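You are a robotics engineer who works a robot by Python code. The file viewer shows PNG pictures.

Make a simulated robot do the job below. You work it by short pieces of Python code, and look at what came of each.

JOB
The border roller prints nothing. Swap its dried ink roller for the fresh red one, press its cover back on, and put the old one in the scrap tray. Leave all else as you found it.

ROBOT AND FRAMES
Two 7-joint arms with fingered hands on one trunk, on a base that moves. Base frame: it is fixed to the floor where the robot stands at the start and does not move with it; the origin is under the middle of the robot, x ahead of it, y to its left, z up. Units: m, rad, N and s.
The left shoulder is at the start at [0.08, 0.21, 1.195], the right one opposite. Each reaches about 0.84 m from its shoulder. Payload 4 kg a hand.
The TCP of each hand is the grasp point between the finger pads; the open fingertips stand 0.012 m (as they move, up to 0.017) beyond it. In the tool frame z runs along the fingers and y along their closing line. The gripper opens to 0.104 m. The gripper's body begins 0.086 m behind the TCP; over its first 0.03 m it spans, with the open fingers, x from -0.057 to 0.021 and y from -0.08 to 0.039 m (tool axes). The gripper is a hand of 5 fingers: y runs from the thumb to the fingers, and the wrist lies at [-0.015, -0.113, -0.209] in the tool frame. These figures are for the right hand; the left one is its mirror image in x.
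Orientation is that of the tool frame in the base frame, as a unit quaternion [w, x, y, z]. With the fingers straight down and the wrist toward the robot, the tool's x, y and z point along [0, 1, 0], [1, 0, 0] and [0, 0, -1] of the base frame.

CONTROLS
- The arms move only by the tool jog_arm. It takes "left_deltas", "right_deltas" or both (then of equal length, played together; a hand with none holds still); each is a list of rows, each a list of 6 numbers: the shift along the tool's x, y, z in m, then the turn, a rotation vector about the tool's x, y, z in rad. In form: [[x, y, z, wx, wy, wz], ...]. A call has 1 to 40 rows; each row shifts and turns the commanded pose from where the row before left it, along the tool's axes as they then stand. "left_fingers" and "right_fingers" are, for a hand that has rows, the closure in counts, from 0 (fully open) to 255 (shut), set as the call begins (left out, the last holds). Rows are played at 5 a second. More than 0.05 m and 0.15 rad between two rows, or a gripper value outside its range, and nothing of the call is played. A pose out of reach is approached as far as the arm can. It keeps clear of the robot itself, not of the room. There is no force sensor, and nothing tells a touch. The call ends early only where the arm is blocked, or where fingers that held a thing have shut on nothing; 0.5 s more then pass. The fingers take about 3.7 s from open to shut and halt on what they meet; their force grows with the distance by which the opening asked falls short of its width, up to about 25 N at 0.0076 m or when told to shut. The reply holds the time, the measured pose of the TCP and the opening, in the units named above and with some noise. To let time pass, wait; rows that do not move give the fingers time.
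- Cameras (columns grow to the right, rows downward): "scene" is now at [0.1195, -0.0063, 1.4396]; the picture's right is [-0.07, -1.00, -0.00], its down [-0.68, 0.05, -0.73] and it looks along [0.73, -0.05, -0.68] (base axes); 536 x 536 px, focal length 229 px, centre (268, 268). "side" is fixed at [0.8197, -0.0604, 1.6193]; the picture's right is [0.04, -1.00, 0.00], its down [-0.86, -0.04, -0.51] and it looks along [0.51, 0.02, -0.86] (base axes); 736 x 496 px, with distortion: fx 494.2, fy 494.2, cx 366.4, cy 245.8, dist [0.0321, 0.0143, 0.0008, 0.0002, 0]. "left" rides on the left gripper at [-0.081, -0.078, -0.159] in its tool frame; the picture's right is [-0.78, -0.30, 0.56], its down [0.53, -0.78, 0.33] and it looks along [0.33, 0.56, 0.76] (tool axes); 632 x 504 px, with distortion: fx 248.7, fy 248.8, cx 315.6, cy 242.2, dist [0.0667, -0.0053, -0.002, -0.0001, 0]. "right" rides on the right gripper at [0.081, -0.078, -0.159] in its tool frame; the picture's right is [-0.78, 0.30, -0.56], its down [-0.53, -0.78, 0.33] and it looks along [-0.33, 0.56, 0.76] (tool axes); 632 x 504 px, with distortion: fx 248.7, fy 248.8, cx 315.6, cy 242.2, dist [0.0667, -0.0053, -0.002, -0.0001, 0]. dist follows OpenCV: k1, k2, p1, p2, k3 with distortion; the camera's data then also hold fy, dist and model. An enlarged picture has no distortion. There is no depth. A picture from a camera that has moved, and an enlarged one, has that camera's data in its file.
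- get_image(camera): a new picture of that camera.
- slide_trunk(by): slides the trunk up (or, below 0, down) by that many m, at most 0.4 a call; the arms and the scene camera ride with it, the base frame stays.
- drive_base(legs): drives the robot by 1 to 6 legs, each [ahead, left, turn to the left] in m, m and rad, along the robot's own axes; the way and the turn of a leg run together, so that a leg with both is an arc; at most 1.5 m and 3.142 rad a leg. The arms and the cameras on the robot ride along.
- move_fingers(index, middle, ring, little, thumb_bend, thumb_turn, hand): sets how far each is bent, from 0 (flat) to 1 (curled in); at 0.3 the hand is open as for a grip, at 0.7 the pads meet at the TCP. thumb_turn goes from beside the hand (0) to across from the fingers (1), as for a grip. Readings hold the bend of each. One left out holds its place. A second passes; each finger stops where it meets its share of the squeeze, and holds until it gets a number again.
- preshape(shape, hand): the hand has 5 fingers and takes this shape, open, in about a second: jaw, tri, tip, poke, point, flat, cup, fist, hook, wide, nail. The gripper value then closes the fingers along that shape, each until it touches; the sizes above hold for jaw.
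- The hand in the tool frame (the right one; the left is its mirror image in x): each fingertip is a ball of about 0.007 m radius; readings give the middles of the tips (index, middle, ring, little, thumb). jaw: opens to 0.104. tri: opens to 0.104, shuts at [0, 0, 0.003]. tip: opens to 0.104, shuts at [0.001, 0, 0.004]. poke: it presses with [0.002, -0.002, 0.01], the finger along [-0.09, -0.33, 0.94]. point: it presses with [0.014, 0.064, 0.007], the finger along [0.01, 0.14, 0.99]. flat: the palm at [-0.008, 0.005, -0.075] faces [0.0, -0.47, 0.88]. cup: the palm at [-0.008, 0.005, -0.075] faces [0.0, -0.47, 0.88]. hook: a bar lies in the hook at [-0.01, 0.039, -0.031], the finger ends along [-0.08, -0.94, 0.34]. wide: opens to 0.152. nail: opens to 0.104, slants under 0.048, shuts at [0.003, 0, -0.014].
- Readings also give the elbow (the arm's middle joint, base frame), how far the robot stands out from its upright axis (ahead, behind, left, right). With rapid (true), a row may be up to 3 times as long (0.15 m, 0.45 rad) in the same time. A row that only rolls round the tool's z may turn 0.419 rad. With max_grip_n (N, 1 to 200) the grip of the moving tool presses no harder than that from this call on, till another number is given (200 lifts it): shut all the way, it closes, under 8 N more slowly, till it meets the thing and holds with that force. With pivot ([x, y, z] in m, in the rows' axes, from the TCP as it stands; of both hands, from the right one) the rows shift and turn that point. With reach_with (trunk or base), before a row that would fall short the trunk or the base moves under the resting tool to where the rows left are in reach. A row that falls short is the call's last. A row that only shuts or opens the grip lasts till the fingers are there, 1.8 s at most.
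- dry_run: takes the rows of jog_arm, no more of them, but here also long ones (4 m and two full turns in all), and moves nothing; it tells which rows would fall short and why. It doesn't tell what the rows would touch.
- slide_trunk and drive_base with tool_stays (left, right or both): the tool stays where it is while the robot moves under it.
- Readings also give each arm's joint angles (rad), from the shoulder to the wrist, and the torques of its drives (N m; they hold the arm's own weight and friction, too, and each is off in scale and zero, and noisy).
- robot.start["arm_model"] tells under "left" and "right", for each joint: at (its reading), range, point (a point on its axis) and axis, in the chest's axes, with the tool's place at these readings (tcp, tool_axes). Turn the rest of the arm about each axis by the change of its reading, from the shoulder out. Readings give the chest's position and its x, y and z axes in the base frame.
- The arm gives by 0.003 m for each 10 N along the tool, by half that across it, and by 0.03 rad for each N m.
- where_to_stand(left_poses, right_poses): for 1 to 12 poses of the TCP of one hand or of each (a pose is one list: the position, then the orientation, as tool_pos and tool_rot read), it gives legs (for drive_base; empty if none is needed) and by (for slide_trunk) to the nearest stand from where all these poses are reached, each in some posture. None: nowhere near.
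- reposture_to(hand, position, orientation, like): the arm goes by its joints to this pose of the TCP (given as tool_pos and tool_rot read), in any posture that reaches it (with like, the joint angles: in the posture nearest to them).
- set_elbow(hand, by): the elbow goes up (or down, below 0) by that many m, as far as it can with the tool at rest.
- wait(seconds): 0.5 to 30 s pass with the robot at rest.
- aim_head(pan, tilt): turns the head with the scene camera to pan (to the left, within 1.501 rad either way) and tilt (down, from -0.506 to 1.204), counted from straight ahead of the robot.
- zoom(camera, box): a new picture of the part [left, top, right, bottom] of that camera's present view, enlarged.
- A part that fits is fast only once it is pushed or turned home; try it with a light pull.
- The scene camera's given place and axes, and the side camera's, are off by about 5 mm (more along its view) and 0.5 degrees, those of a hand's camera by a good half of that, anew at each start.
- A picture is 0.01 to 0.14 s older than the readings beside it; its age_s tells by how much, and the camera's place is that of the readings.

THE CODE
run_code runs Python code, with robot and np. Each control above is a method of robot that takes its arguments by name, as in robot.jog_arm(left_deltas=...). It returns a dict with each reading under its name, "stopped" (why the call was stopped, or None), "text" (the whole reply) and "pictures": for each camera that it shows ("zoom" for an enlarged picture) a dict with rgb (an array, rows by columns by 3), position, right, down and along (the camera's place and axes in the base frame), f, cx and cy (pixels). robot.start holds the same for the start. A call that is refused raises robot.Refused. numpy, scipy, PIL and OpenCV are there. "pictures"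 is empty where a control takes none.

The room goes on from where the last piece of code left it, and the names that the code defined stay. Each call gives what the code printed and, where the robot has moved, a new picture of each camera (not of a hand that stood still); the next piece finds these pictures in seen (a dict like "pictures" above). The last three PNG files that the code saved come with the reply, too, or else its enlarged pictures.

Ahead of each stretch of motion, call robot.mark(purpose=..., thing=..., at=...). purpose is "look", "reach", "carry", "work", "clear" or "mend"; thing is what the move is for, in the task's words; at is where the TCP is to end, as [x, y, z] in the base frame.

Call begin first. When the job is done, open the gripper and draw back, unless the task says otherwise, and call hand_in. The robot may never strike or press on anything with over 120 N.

Request:
begin()

```text
The code runs in /workdir/runs/start0.
t: 0.0
left_tool_pos: [0.4967, 0.1602, 1.0186]
left_tool_rot: [0.0, 0.707, 0.707, -0.001]
left_gripper_width: 0.1037
left_shape: jaw
left_bend: [0.3, 0.3, 0.3, 0.3, 0.3, 0.97]
left_fingertips: [[-0.0063, 0.0585, 0.0029], [0.0106, 0.0592, 0.0036], [0.0291, 0.0601, -0.0005], [0.042, 0.0577, -0.0193], [0.0, -0.0586, 0.0025]]
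left_joint angles: [-0.08, 0.709, -0.042, 1.948, -0.051, -2.012, 0.084]
left_joint torques: [-0.18, 13.91, 0.12, 4.78, -0.15, 0.88, 0.01]
left_elbow: [0.2608, 0.1997, 0.9558]
right_tool_pos: [0.5005, -0.2327, 1.0146]
right_tool_rot: [-0.001, 0.707, 0.707, 0.0]
right_gripper_width: 0.1038
right_shape: jaw
right_bend: [0.3, 0.3, 0.3, 0.3, 0.3, 0.97]
right_fingertips: [[0.0061, 0.0584, 0.0028], [-0.011, 0.0592, 0.0037], [-0.0273, 0.059, 0.0007], [-0.0425, 0.0575, -0.019], [-0.0003, -0.0595, 0.0019]]
right_joint angles: [0.309, 0.716, -0.229, 1.93, 0.218, -1.969, 0.068]
right_joint torques: [0.16, 10.4, 0.91, 3.79, 0.02, 0.72, 0.13]
right_elbow: [0.2522, -0.2711, 0.9545]
trunk travel left (down, up): [-0.57, 0.27]
robot x, y, heading: [0.003, 0.0003, 0.002]
stands out: [0.578, 0.27, 0.279, 0.323]
chest position: [0.0034, -0.0011, 1.1956]
chest axes: [[1.0, 0.0, -0.0027], [0.0, 1.0, 0.0003], [0.0027, -0.0003, 1.0]]
head pan, tilt: [-0.068, 0.744]
at 0 s; pictures: scene, right, left, side
```

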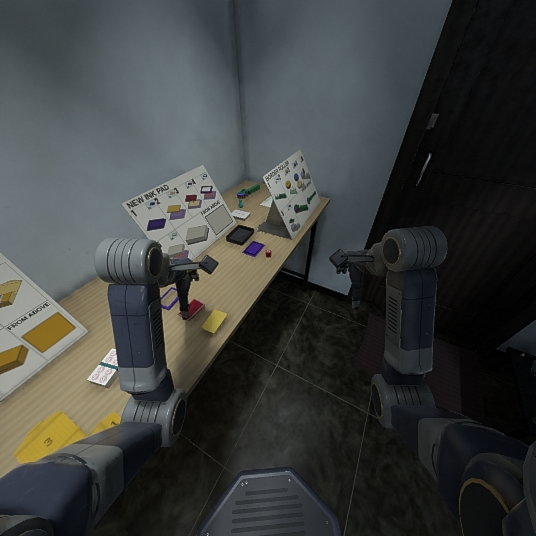

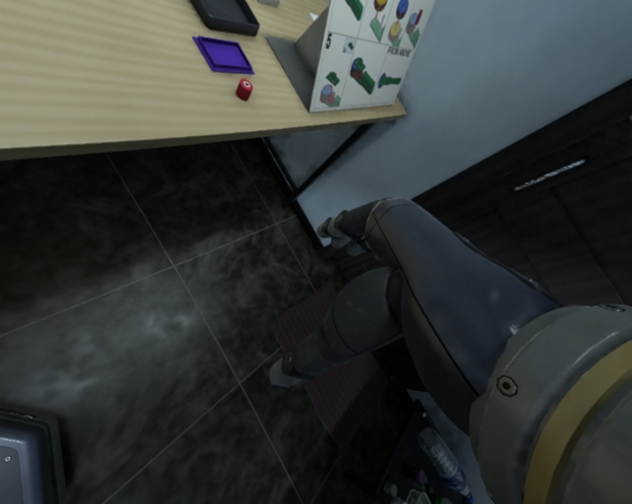

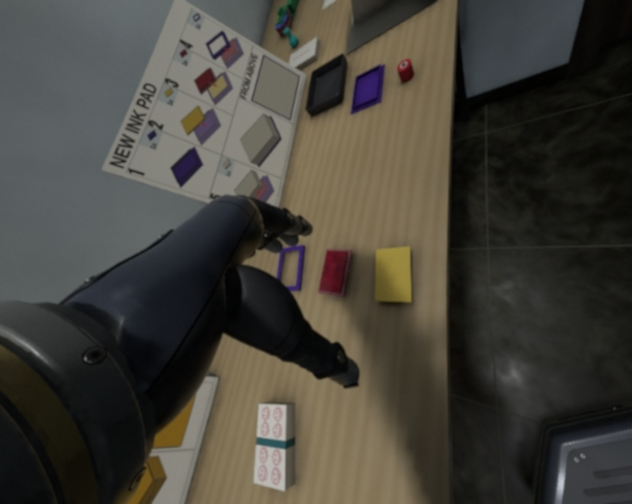

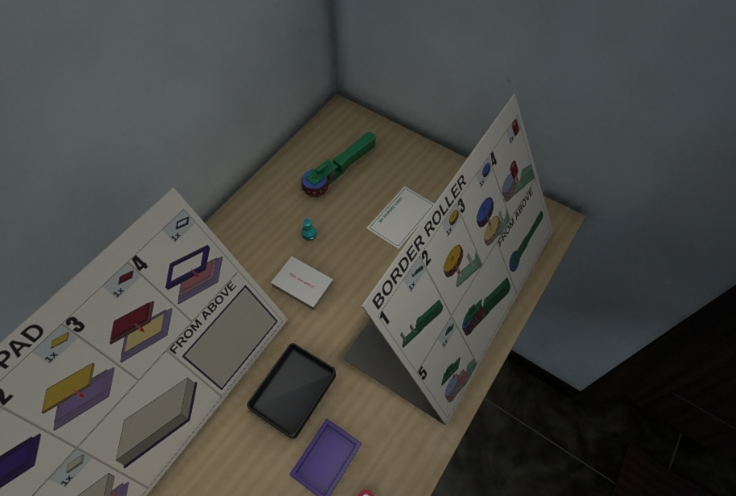

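```python
from PIL import Image
import json
print(robot.start.keys())
for k,v in robot.start['pictures'].items():
    print(k, {a:(b if a!='rgb' else b.shape) for a,b in v.items()})
print(robot.start['arm_model'])
def zoom(cam, box, name=None):
    r = robot.zoom(camera=cam, box=box)
    p = r['pictures']['zoom']
    if name: Image.fromarray(p['rgb']).save(name)
    return p
z1 = zoom('side',[280,110,400,210],'z1.png')
z2 = zoom('side',[350,90,570,430],'z2.png')
z3 = zoom('scene',[215,140,335,270],'z3.png')
print(z1['rgb'].shape, {a:b for a,b in z1.items() if a!='rgb'})
```

```text
dict_keys(['stopped', 'text', 't', 'left_tool_pos', 'left_tool_rot', 'left_gripper_width', 'left_shape', 'left_bend', 'left_fingertips', 'left_joint angles', 'left_joint torques', 'left_elbow', 'right_tool_pos', 'right_tool_rot', 'right_gripper_width', 'right_shape', 'right_bend', 'right_fingertips', 'right_joint angles', 'right_joint torques', 'right_elbow', 'trunk travel left (down, up)', 'robot x, y, heading', 'stands out', 'chest position', 'chest axes', 'head pan, tilt', 'pictures', 'arm_model'])
scene {'position': array([ 0.1195, -0.0063,  1.4396]), 'right': array([-6.870e-02, -9.976e-01, -1.000e-04]), 'down': array([-0.6766,  0.0467, -0.7349]), 'along': array([ 0.7331, -0.0504, -0.6782]), 'f': 229.1, 'cx': 268.0, 'cy': 268.0, 'age_s': 0.116, 'rgb': (536, 536, 3)}
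right {'position': array([ 0.4247, -0.1524,  1.1732]), 'right': array([ 0.2957, -0.777 ,  0.5556]), 'down': array([-0.7774, -0.5338, -0.3328]), 'along': array([ 0.5553, -0.3335, -0.7619]), 'f': 248.7, 'cx': 315.6, 'cy': 242.2, 'fy': 248.8, 'dist': array([ 0.0667, -0.0053, -0.002 , -0.0001,  0.    ]), 'model': 'radial', 'age_s': 0.103, 'rgb': (504, 632, 3)}
left {'position': array([0.4167, 0.0796, 1.1787]), 'right': array([-0.2968, -0.7758, -0.5568]), 'down': array([-0.7773,  0.5349, -0.3309]), 'along': array([ 0.5546,  0.3346, -0.7619]), 'f': 248.7, 'cx': 315.6, 'cy': 242.2, 'fy': 248.8, 'dist': array([ 0.0667, -0.0053, -0.002 , -0.0001,  0.    ]), 'model': 'radial', 'age_s': 0.124, 'rgb': (504, 632, 3)}
side {'position': array([ 0.8197, -0.0604,  1.6193]), 'right': array([ 0.0432, -0.9991,  0.    ]), 'down': array([-0.8607, -0.0372, -0.5078]), 'along': array([ 0.5073,  0.0219, -0.8615]), 'f': 494.2, 'cx': 366.4, 'cy': 245.8, 'fy': 494.2, 'dist': array([0.0321, 0.0143, 0.0008, 0.0002, 0.    ]), 'model': 'radial', 'age_s': 0.097, 'rgb': (496, 736, 3)}
{'left': {'at': [-0.07959, 0.70808, -0.04154, 1.94796, -0.05009, -2.01167, 0.0836], 'range': [[-1.8675, 1.8675], [-1.15192, 2.16421], [-2.56563, 2.56563], [0.03491, 2.56563], [-2.86234, 2.86234], [-2.00713, 2.00713], [-3.00197, 3.00197]], 'point': [[0.0766, 0.2104, 0.0702], [0.0768, 0.2103, 0.0002], [0.1354, 0.2057, -0.068], [0.2569, 0.1968, -0.2402], [0.2834, 0.1913, -0.1459], [0.3771, 0.1759, 0.0347], [0.4194, 0.1759, -0.0211]], 'axis': [[-0.0027, 0.0003, 1.0], [-0.0794, -0.9968, 0.0001], [-0.6503, 0.0519, 0.7579], [-0.1108, -0.9935, -0.027], [-0.4593, 0.0753, -0.8851], [-0.0664, -0.9965, -0.0503], [-0.6051, 0.0002, 0.7962]], 'slides': [False, False, False, False, False, False, False], 'tcp': [0.4914, 0.1609, -0.1741], 'tool_axes':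 [[0.0, 1.0, -0.0002], [1.0, 0.0, 0.0041], [0.0041, -0.0002, -1.0]]}, 'right': {'at': [0.3098, 0.71524, -0.22794, 1.93016, 0.21782, -1.96803, 0.06772], 'range': [[-1.8675, 1.8675], [-1.15192, 2.16421], [-2.56563, 2.56563], [0.03491, 2.56563], [-2.86234, 2.86234], [-2.00713, 2.00713], [-3.00197, 3.00197]], 'point': [[0.0766, -0.2096, 0.0704], [0.0768, -0.2097, 0.0004], [0.1332, -0.2277, -0.0674], [0.2495, -0.2695, -0.2384], [0.2802, -0.2597, -0.1458], [0.3818, -0.247, 0.0306], [0.4242, -0.2471, -0.0251]], 'axis': [[0.0027, -0.0003, -1.0], [-0.3048, -0.9524, -0.0005], [0.6266, -0.2001, -0.7532], [-0.1348, -0.9797, 0.1482], [0.4982, 0.0623, 0.8648], [0.0534, -0.9977, 0.0411], [0.6053, -0.0003, -0.796]], 'slides': [False, False, False, False, False, False, False], 'tcp': [0.4962, -0.2321, -0.1781], 'tool_axes': [[0.0004, 1.0, -0.0001], [1.0, -0.0004, 0.0044], [0.0044, -0.0001, -1.0]]}}
(499, 736, 3) {'position': array([ 0.8197, -0.0604,  1.6193]), 'right': array([ 0.0432, -0.9991,  0.    ]), 'down': array([-0.8607, -0.0372, -0.5078]), 'along': array([ 0.5073,  0.0219, -0.8615]), 'f': 2473.3, 'cx': 499.8, 'cy': 678.3, 'age_s': 0.097}
at 0 s; pictures: z1.png, z2.png, z3.png
```

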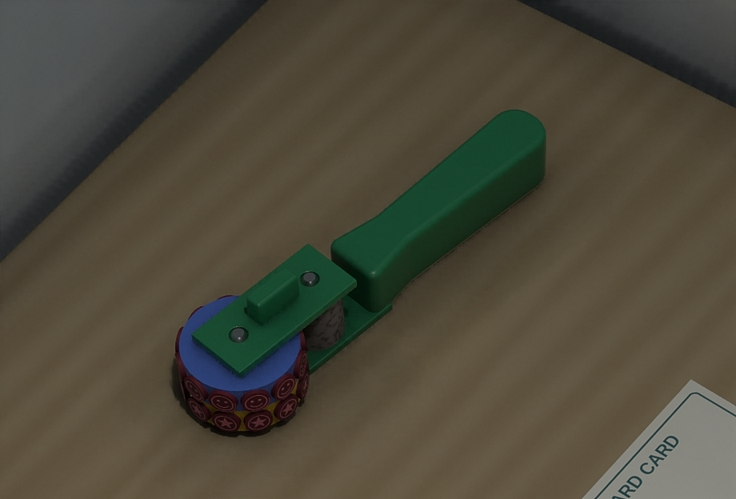

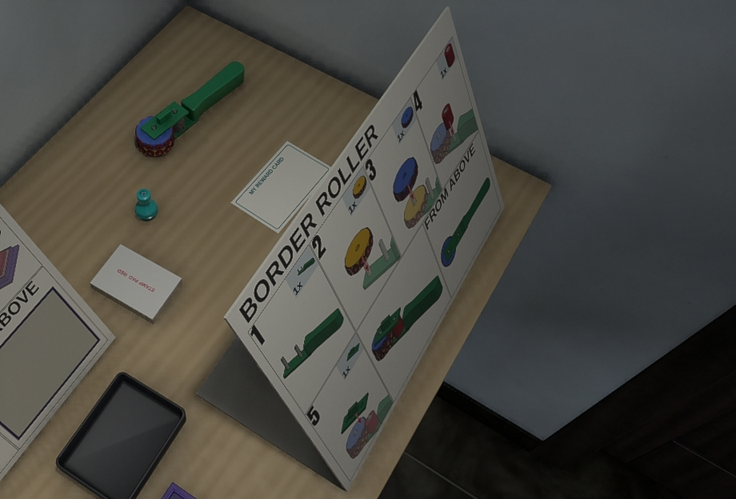

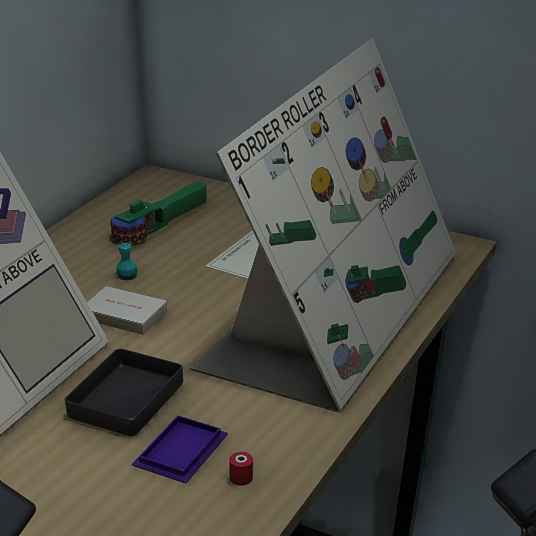

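```python
z4 = zoom('scene',[262,148,322,208],'z1.png')
z5 = zoom('scene',[272,190,322,240],'z2.png')
z6 = zoom('scene',[232,172,268,208],'z3.png')
```

```text
at 0 s; pictures: z1.png, z2.png, z3.png
```

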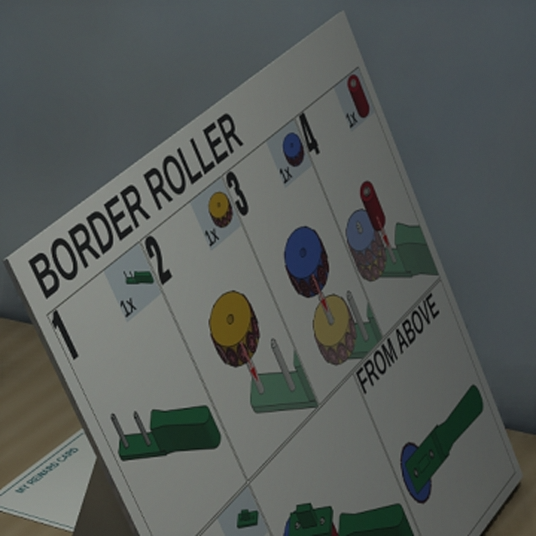

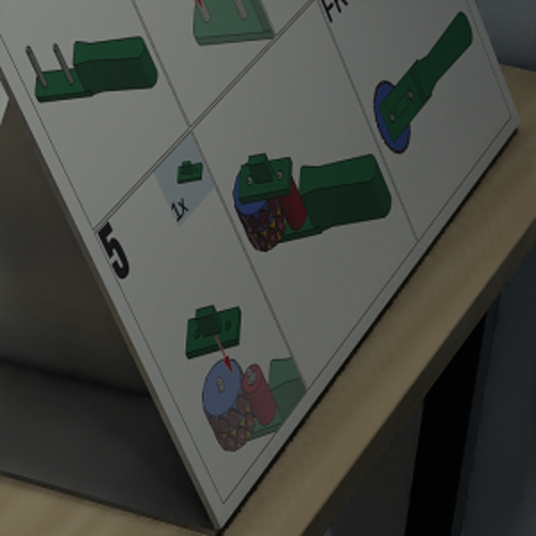

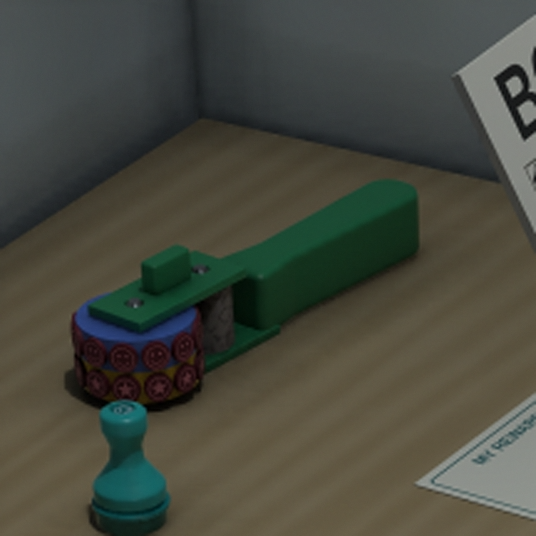

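```python
z7 = zoom('right',[300,0,440,120],'z1.png')
z8 = zoom('side',[295,150,355,200],'z2.png')
z9 = zoom('right',[215,65,275,115],'z3.png')
```

```text
at 0 s; pictures: z1.png, z2.png, z3.png
```

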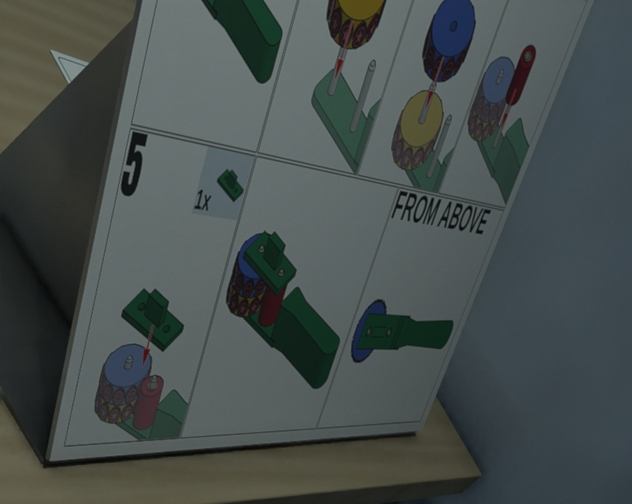

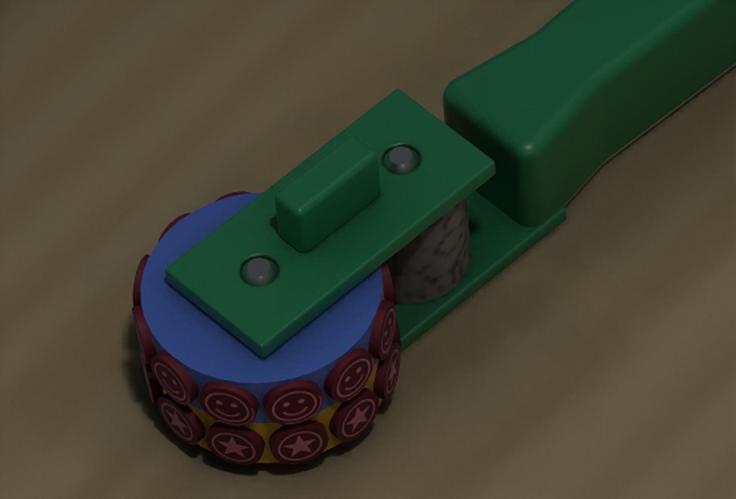

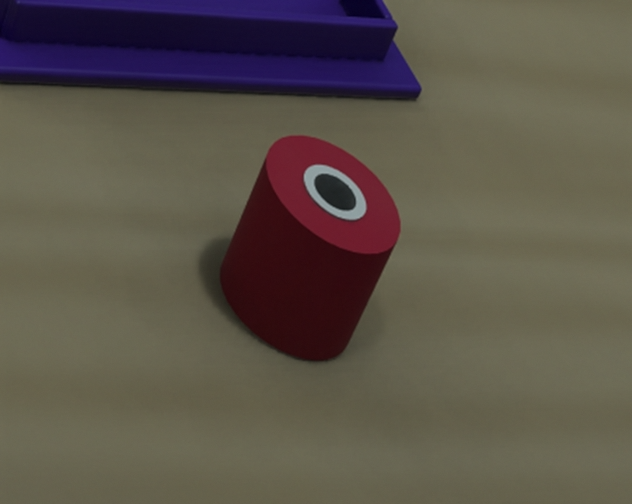

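```python
import cv2
from scipy.spatial.transform import Rotation as R
from scipy.optimize import least_squares
np.set_printoptions(precision=4, suppress=True, linewidth=160)
def camR(p):
    M = np.array([p['right'],p['down'],p['along']],float)
    U,S,Vt = np.linalg.svd(M); return U@Vt
def Kof(p): return np.array([[p['f'],0,p['cx']],[0,p.get('fy',p['f']),p['cy']],[0,0,1.]])
def ray(p,u,v):
    d = p.get('dist',None)
    if d is not None:
        xy = cv2.undistortPointsIter(np.array([[[u,v]]],float),Kof(p),np.array(d,float),None,None,(3,100,1e-10))[0,0] if hasattr(cv2,'undistortPointsIter') else cv2.undistortPoints(np.array([[[u,v]]],float),Kof(p),np.array(d,float))[0,0]
    else:
        xy = np.array([(u-p['cx'])/p['f'],(v-p['cy'])/p.get('fy',p['f'])])
    w = camR(p).T@np.array([xy[0],xy[1],1.]); return np.array(p['position'],float), w/np.linalg.norm(w)
def proj(p,X):
    X=np.atleast_2d(X); c=(X-p['position'])@camR(p).T
    d=p.get('dist',None)
    out,_=cv2.projectPoints(c.reshape(-1,1,3).astype(float),np.zeros(3),np.zeros(3),Kof(p),np.array(d,float) if d is not None else np.zeros(5))
    return out.reshape(-1,2)
def onz(p,u,v,z):
    o,w=ray(p,u,v); return o+w*(z-o[2])/w[2]
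def tri(*obs):
    A=np.zeros((3,3)); b=np.zeros(3); rs=[]
    for p,u,v in obs:
        o,w=ray(p,u,v); M=np.eye(3)-np.outer(w,w); A+=M; b+=M@o; rs.append((o,M))
    X=np.linalg.solve(A,b); return X,[round(float(np.linalg.norm(M@(X-o))),4) for o,M in rs]
def save(p,name,gain=1.0,gamma=1.0,scale=1):
    a=p['rgb'] if isinstance(p,dict) else p
    a=np.clip(((a/255.)*gain)**gamma*255,0,255).astype(np.uint8)
    im=Image.fromarray(a)
    if scale!=1: im=im.resize((int(im.width*scale),int(im.height*scale)),Image.BICUBIC)
    im.save(name)
za=zoom('scene',[222,215,282,275]); save(za,'z1.png',1.5)
zb=zoom('right',[170,0,320,120]); save(zb,'z2.png',1.5)
zc=zoom('side',[235,330,400,496]); save(zc,'z3.png',1.5)
zl=zoom('left',[290,20,430,130]); 
```

```text
at 0 s; pictures: z1.png, z2.png, z3.png
```

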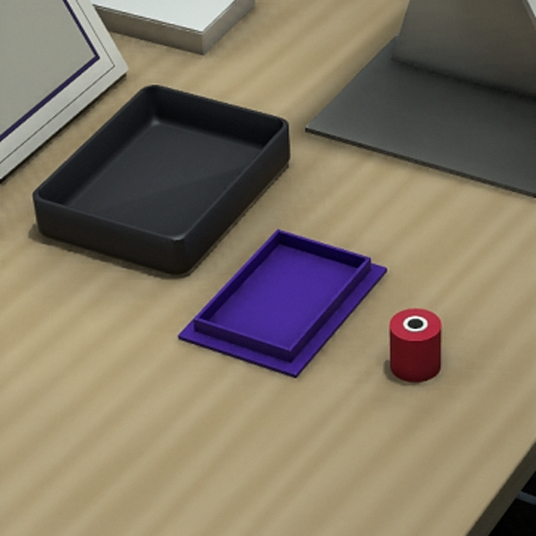

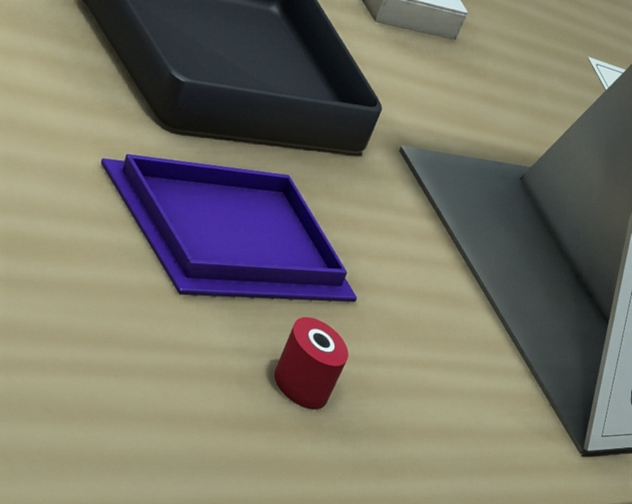

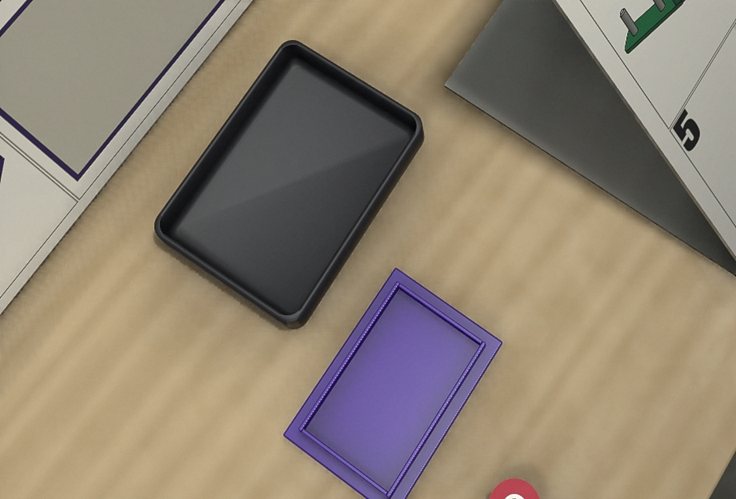

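```python
S=robot.start['pictures']
print('stand base corner',tri((za,306,130),(zb,401,147),(zc,445,86)))
print('purple far right',tri((za,387,268),(zb,356,297),(zc,502,342)))
print('purple near left',tri((za,179,336),(zb,102,160),(zc,284,435)))
print('red top',tri((za,415,323.5),(zb,321.5,340)))
print('pin A',tri((z6,135,303),(z8,259,268)))
print('pin B',tri((z6,200,269),(z8,402,157)))
print('cover c1',tri((z6,137,322),(z8,263,349)))
print('cover c2',tri((z6,90,307),(z8,166,272)))
print('table corner far',tri((z6,203,119),(z2,188,6)))
print('table corner right',tri((z3,495,242),(z2,551,186)))
print('card top L',tri((z3,219,152),(z2,226,317)))
print('card top R',tri((z3,373,39),(z2,448,7)))
print('card bot L',tri((z3,340,410),(z2,347,490)))
print('card bot R',tri((z3,455,256),(z2,504,210)))
print('stamp top',tri((z6,123,408),(z2,143,193)))
print('reward corner',tri((z6,416,484),(z2,231,202)))
print('inkpad card top R', tri((S['scene'],204,165),(S['side'],173,188)))
print('inkpad card bot R', tri((z3,108,343),(z2,116,339)))
print('tray', tri((za,152,86),(zc,291,41)), tri((za,288,121),(zc,422,116)), tri((za,183,240),(zc,295,323)), tri((za,34,195),(zc,156,228)))
save(zl,'z1.png',1.5)
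```

```text
stand base corner (array([ 1.0733, -0.0122,  0.8189]), [0.0026, 0.0012, 0.0016])
purple far right (array([ 0.9436, -0.0489,  0.8198]), [0.0023, 0.0013, 0.0011])
purple near left (array([0.8967, 0.0544, 0.8198]), [0.0024, 0.0012, 0.0014])
red top (array([ 0.8601, -0.0592,  0.8498]), [0.0009, 0.0009])
pin A (array([1.4243, 0.0659, 0.851 ]), [0.0026, 0.0026])
pin B (array([1.4533, 0.0402, 0.8513]), [0.0025, 0.0025])
cover c1 (array([1.4035, 0.0638, 0.8524]), [0.0018, 0.0018])
cover c2 (array([1.4226, 0.0839, 0.8508]), [0.0029, 0.0029])
table corner far (array([1.6913, 0.0417, 0.8176]), [0.0023, 0.0023])
table corner right (array([ 1.3779, -0.4632,  0.8151]), [0.0015, 0.0015])
card top L (array([ 1.055 , -0.0486,  1.0802]), [0.0022, 0.0022])
card top R (array([ 1.4183, -0.2652,  1.0787]), [0.0024, 0.0024])
card bot L (array([ 0.9777, -0.1774,  0.8182]), [0.0013, 0.0013])
card bot R (array([ 1.3364, -0.3945,  0.8166]), [0.0012, 0.0012])
stamp top (array([1.3131, 0.0676, 0.8608]), [0.0026, 0.0026])
reward corner (array([ 1.3337, -0.041 ,  0.8157]), [0.0025, 0.0025])
inkpad card top R (array([1.2145, 0.2128, 1.0812]), [0.0047, 0.0047])
inkpad card bot R (array([1.1356, 0.0865, 0.8193]), [0.0012, 0.0012])
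tray (array([1.088 , 0.0704, 0.8399]), [0.0022, 0.0022]) (array([ 1.0508, -0.0028,  0.8381]), [0.002, 0.002]) (array([0.9452, 0.0515, 0.84  ]), [0.002, 0.002]) (array([0.9871, 0.1268, 0.8413]), [0.0017, 0.0017])
at 0 s; pictures: z1.png
```

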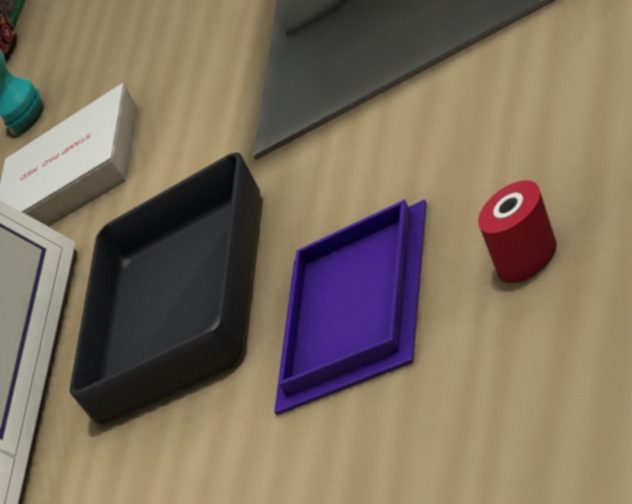

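```python
def ortho(p,z,x0,x1,y0,y1,res,grid=0.1,gain=1.6,gamma=1.0):
    xs=np.arange(x1,x0,-res); ys=np.arange(y1,y0,-res)
    Y,X=np.meshgrid(ys,xs); P=np.stack([X,Y,np.full_like(X,z)],-1).reshape(-1,3)
    c=(P-p['position'])@camR(p).T
    x=c[:,0]/c[:,2]; y=c[:,1]/c[:,2]; ok=(c[:,2]>0.01)&(np.abs(x)<1.6)&(np.abs(y)<1.6)
    d=p.get('dist',None)
    if d is not None:
        r2=x*x+y*y; k=1+d[0]*r2+d[1]*r2*r2
        x,y=x*k+2*d[2]*x*y+d[3]*(r2+2*x*x), y*k+d[2]*(r2+2*y*y)+2*d[3]*x*y
    u=np.where(ok,x*p['f']+p['cx'],-1).reshape(X.shape).astype(np.float32); v=np.where(ok,y*p.get('fy',p['f'])+p['cy'],-1).reshape(X.shape).astype(np.float32)
    im=cv2.remap(p['rgb'],u,v,cv2.INTER_LINEAR); im=np.clip((im/255*gain)**gamma*255,0,255).astype(np.uint8)
    for gx in np.arange(np.ceil(x0/grid)*grid,x1,grid):
        r=int(round((x1-gx)/res)); cv2.line(im,(0,r),(im.shape[1],r),(90,90,0),1); cv2.putText(im,'%.2f'%gx,(0,r),0,0.4,(255,255,0),1)
    for gy in np.arange(np.ceil(y0/grid)*grid,y1,grid):
        r=int(round((y1-gy)/res)); cv2.line(im,(r,0),(r,im.shape[0]),(90,90,0),1); cv2.putText(im,'%.2f'%gy,(r,10),0,0.4,(255,255,0),1)
    return im
Image.fromarray(ortho(S['side'],0.817,0.75,1.8,-0.6,0.5,0.0012)).save('z1.png')
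Image.fromarray(ortho(S['scene'],0.817,-0.1,1.8,-0.7,1.1,0.002,0.2)).save('z2.png')
Image.fromarray(ortho(S['scene'],0.0,-0.1,2.0,-1.6,0.6,0.0025,0.2,2.0,0.6)).save('z3.png')
```

```text
at 0 s; pictures: z1.png, z2.png, z3.png
```

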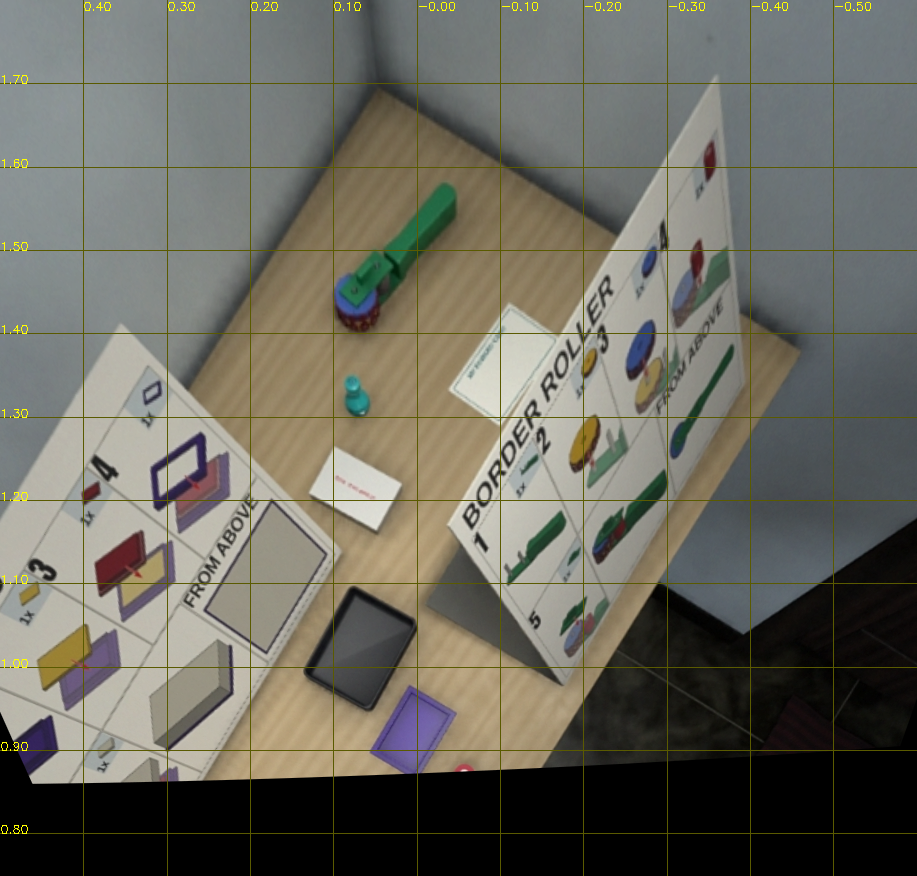

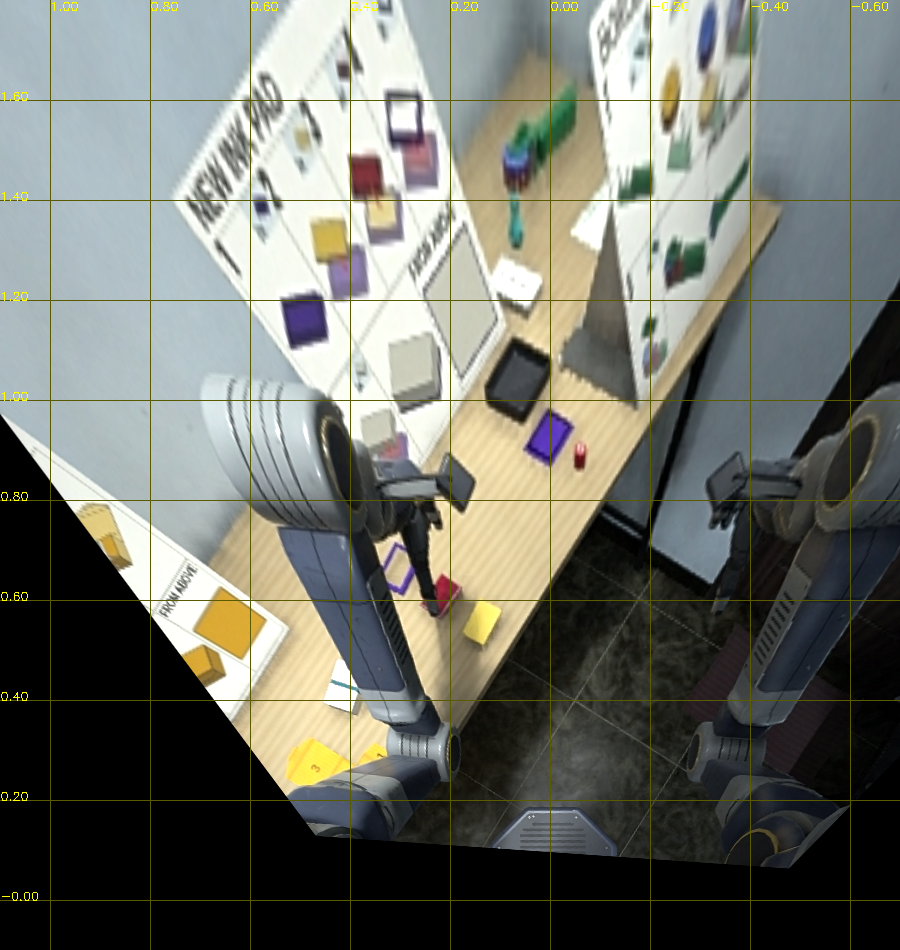

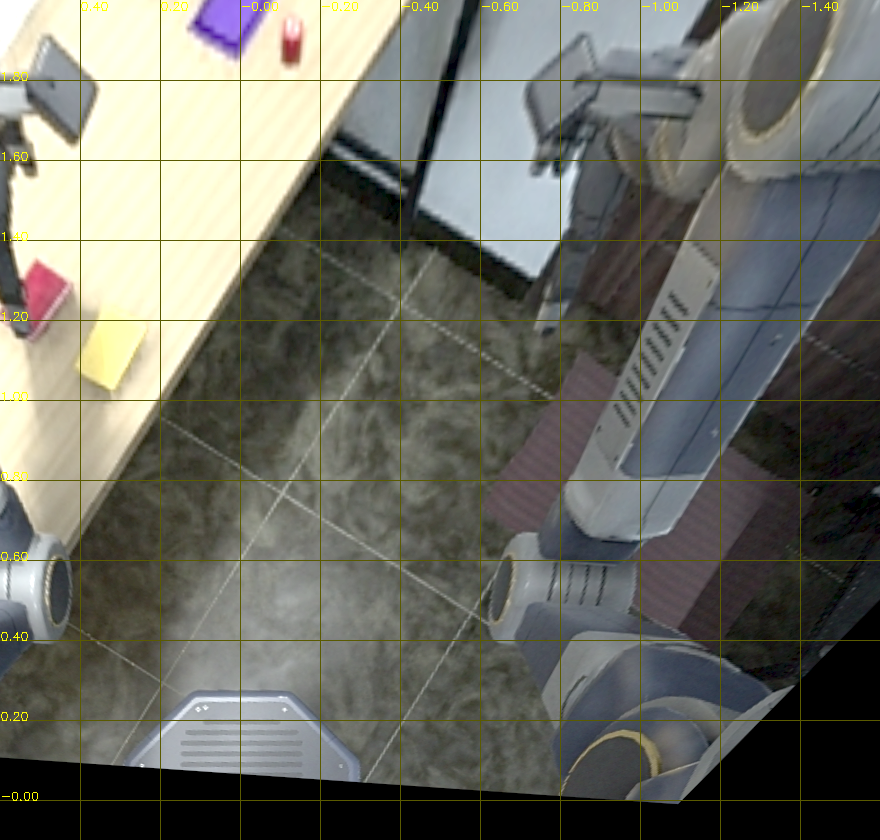

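```python
h1=zoom('scene',[315,205,455,345]); save(h1,'z1.png',1.5,0.7,1.5)
h2=zoom('right',[240,170,480,410]); save(h2,'z2.png',1.5,0.7,1.5)
h3=zoom('scene',[250,90,536,400]); save(h3,'z3.png',1.8,0.55,1.5)
```

```text
at 0 s; pictures: z1.png, z2.png, z3.png
```

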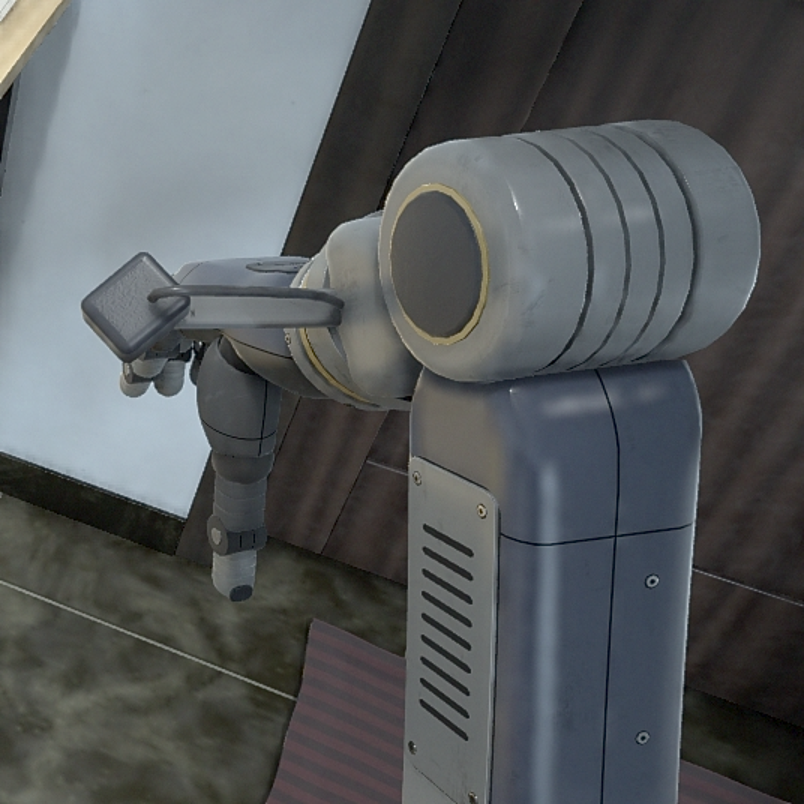

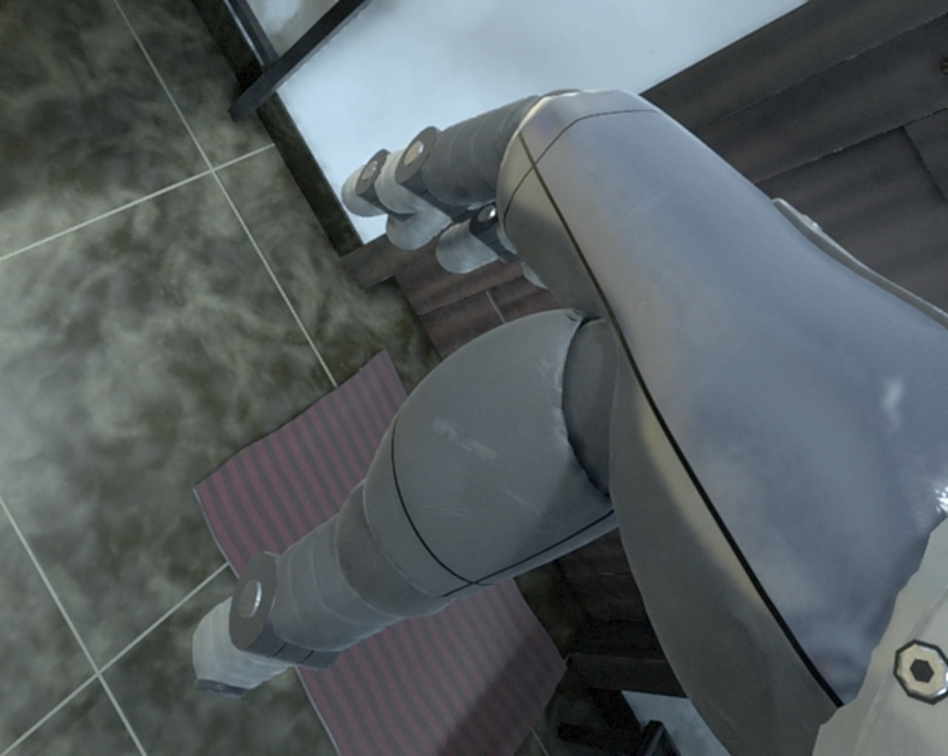

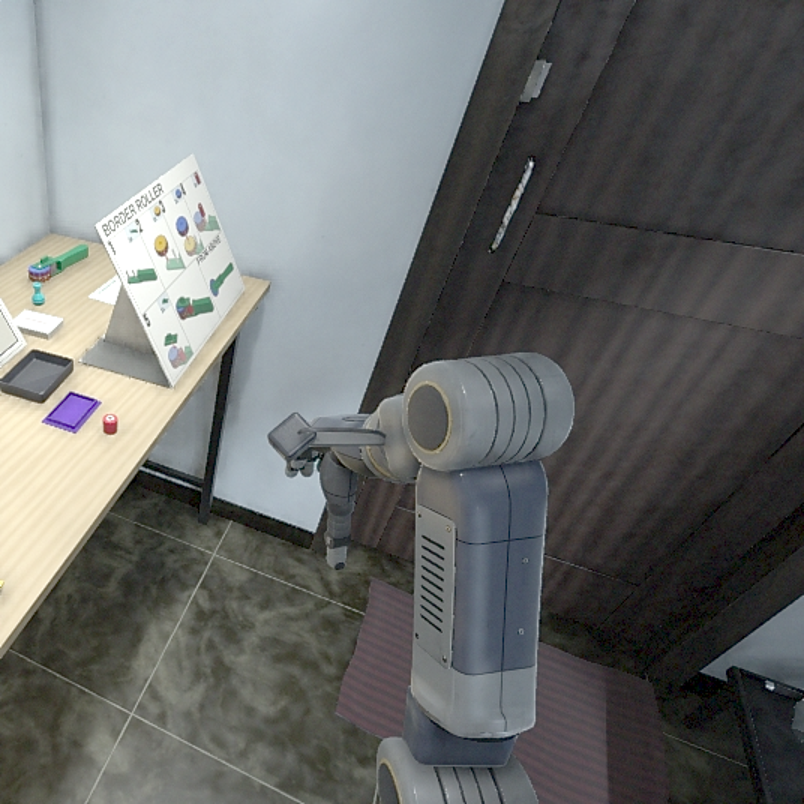

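```python
save(z8,'z1.png',2.2,0.8,1.6); save(z1,'z2.png',2.2,0.8,1.6); save(z6,'z3.png',2.0,0.8,1.6)
print(z8['f'],z1['f'],z6['f'])
```

```text
4934.6 2473.3 3411.1
at 0 s; pictures: z1.png, z2.png, z3.png
```

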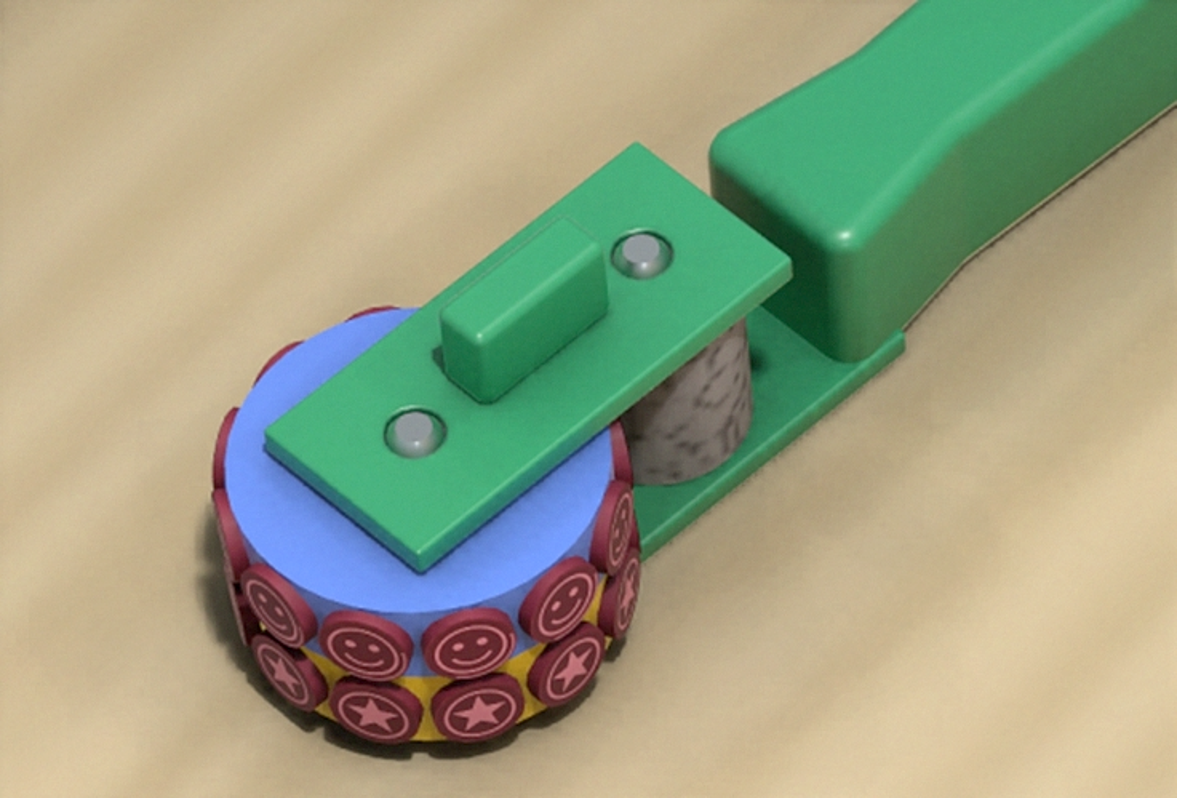

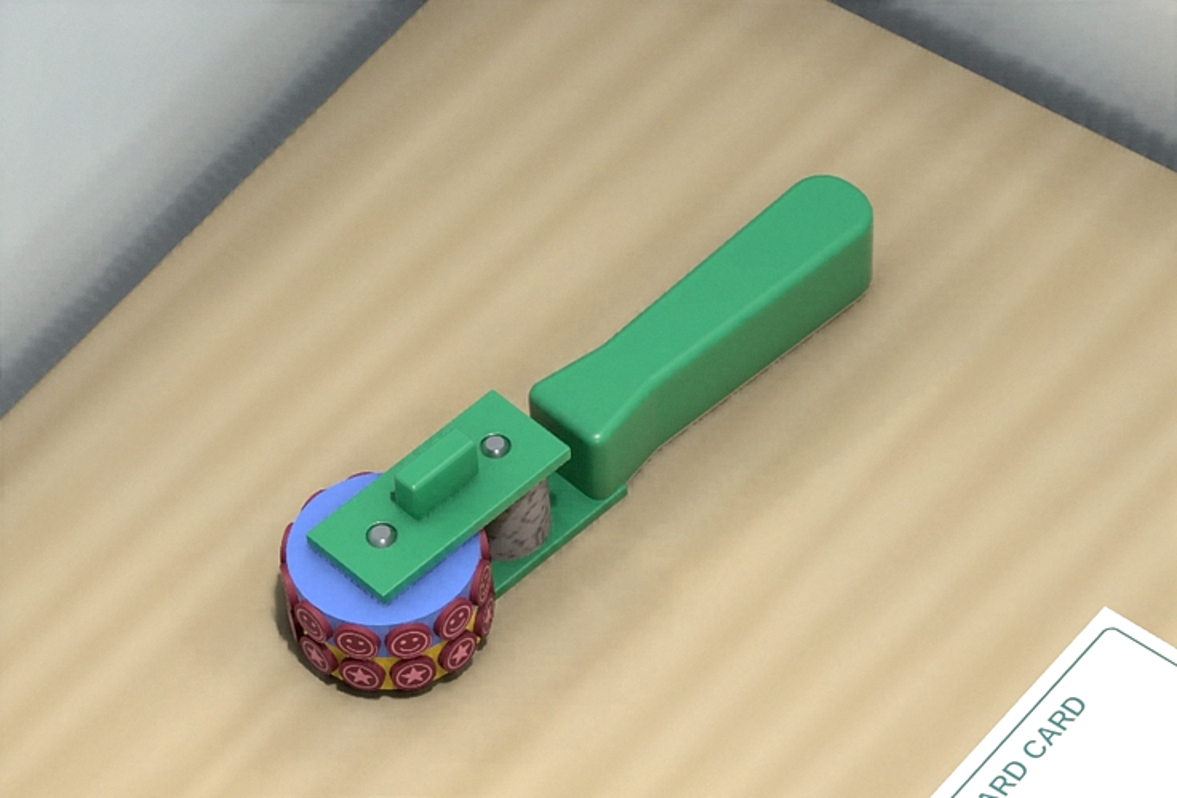

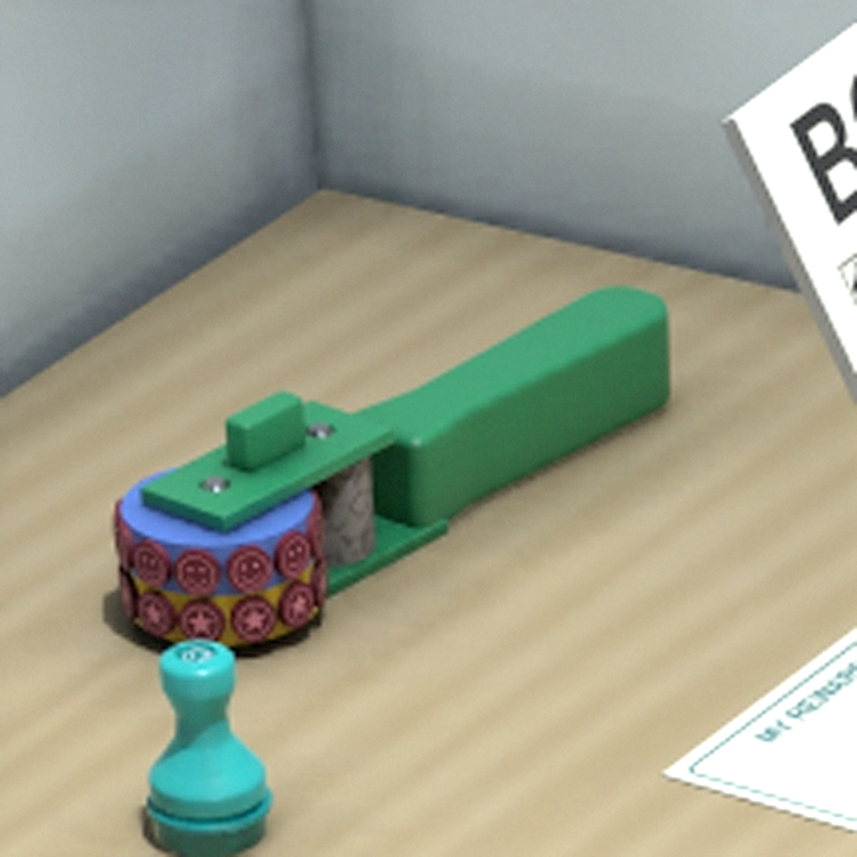

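```python
k=1/1.6
ZT=0.817
zc_=0.852
cs=[onz(z8,u*k,v*k,zc_) for u,v in [(263,434),(421,558),(794,264),(636,141)]]
pA=onz(z8,415*k,432*k,zc_); pB=onz(z8,642*k,253*k,zc_)
ax=(cs[2]+cs[3]-cs[0]-cs[1]); ax/=np.linalg.norm(ax); bx=np.cross([0,0,1],ax)
print('axis ang',np.degrees(np.arctan2(ax[1],ax[0])),pA,pB,np.linalg.norm(pB-pA))
def loc(X): d=X-pB; return np.round(np.array([d@ax,d@bx,X[2]-zc_])*1000,1)
print('cover',[loc(c) for c in cs],'A',loc(pA))
def onb(p,u,v,b):
    o,w=ray(p,u,v); t=(b-(o-pB)@bx)/(w@bx); return o+w*t
print('hole dia',np.linalg.norm(onz(z8,385*k,432*k,zc_)-onz(z8,446*k,432*k,zc_)),'pin top',np.linalg.norm(onz(z8,397*k,428*k,zc_)-onz(z8,432*k,428*k,zc_)))
print('tab base',loc(onz(z8,487*k,405*k,zc_)),loc(onz(z8,608*k,312*k,zc_)),loc(onz(z8,443*k,369*k,zc_)))
print('tab top',loc(onb(z8,481*k,338*k,-0.004)),loc(onb(z8,603*k,243*k,-0.004)),loc(onb(z8,441*k,308*k,0.004)),loc(onb(z8,562*k,215*k,0.004)))
print('cover bottom',loc(onb(z8,422*k,574*k,-0.0145)))
print('plate corner top',loc(onb(z8,905*k,333*k,-0.0145)),'bottom',loc(onb(z8,905*k,350*k,-0.0145)))
print('handle corner top',loc(onb(z8,846*k,240*k,-0.012)))
print('wheel',loc(onz(z8,225*k,470*k,zc_-0.004)),loc(onz(z8,615*k,455*k,zc_-0.004)),loc(onz(z8,425*k,613*k,zc_-0.004)))
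for zt in (-0.005,):
  print([loc(onz(z1,u*k,v*k,zc_+zt)) for u,v in [(531,388),(600,440),(603,347),(660,378),(797,183),(868,230),(855,186)]])
print([loc(onz(z1,u*k,v*k,zc_-0.035)) for u,v in [(656,450),(868,290)]])
# red roller
rt=np.array([0.8601,-0.0592,0.849])
pts=np.array([onz(z9,u,v,rt[2]) for u,v in [(267,158),(280,139),(300,136),(350,152),(390,192),(400,225),(385,249),(360,253),(310,233),(275,192)]])
def circ(P):
    A=np.c_[2*P[:,:2],np.ones(len(P))]; s=np.linalg.lstsq(A,(P[:,:2]**2).sum(1),rcond=None)[0]; return s[:2],np.sqrt(s[2]+s[0]**2+s[1]**2)
print('red',circ(pts))
print('bore',circ(np.array([onz(z9,u,v,rt[2]) for u,v in [(314,183),(325,174),(345,181),(356,200),(345,210),(324,201)]])))
for zz in (0.817,0.819,0.821,0.823):
  print('bottom',zz,circ(np.array([onz(z9,u,v,zz) for u,v in [(221,270),(228,302),(260,338),(310,360),(335,357),(346,346)]])))
```

```text
axis ang -41.11474986420916 [1.4235 0.0683 0.852 ] [1.4528 0.0427 0.852 ] 0.03891212296068593
cover [array([-52. ,  13.2,   0. ]), array([-51.7, -14.7,   0. ]), array([ 11.8, -15. ,   0. ]), array([12.1, 13.5,  0. ])] A [-38.9  -0.1   0. ]
hole dia 0.007495420277461598 pin top 0.004302050262080073
tab base [-29.9  -3.4   0. ] [-9.5 -3.7  0. ] [-29.8   4.6   0. ]
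tab top [-29.9  -4.   13.5] [-9.3 -4.  13.3] [-29.2   4.   11.8] [-8.8  4.  11.6]
cover bottom [-51.8 -14.5  -3.3]
plate corner top [ 30.3 -14.5 -30.3] bottom [ 30.1 -14.5 -33.6]
handle corner top [ 23.5 -12.   -8. ]
wheel [-57.2  15.2  -4. ] [-22.4 -17.9  -4. ] [-55.3 -18.6  -4. ]
[array([21.9, 10.1, -5. ]), array([ 22. , -14.5,  -5. ]), array([44. ,  6.5, -5. ]), array([ 46.7, -11.2,  -5. ]), array([118.6,   9.3,  -5. ]), array([119.4, -15.3,  -5. ]), array([128.3,  -2.4,  -5. ])]
[array([ 46.4,  -8.8, -35. ]), array([124.4, -11.3, -35. ])]
red (array([ 0.8618, -0.0593]), np.float64(0.012049149859952315))
bore (array([ 0.8626, -0.0591]), np.float64(0.0038225248327042006))
bottom 0.817 (array([ 0.8708, -0.0573]), np.float64(0.012075582180285893))
bottom 0.819 (array([ 0.8683, -0.0578]), np.float64(0.012007779922192562))
bottom 0.821 (array([ 0.8658, -0.0584]), np.float64(0.011939977663990084))
bottom 0.823 (array([ 0.8633, -0.0589]), np.float64(0.011872175405830614))
at 0 s; pictures: none, as the robot has not moved
```

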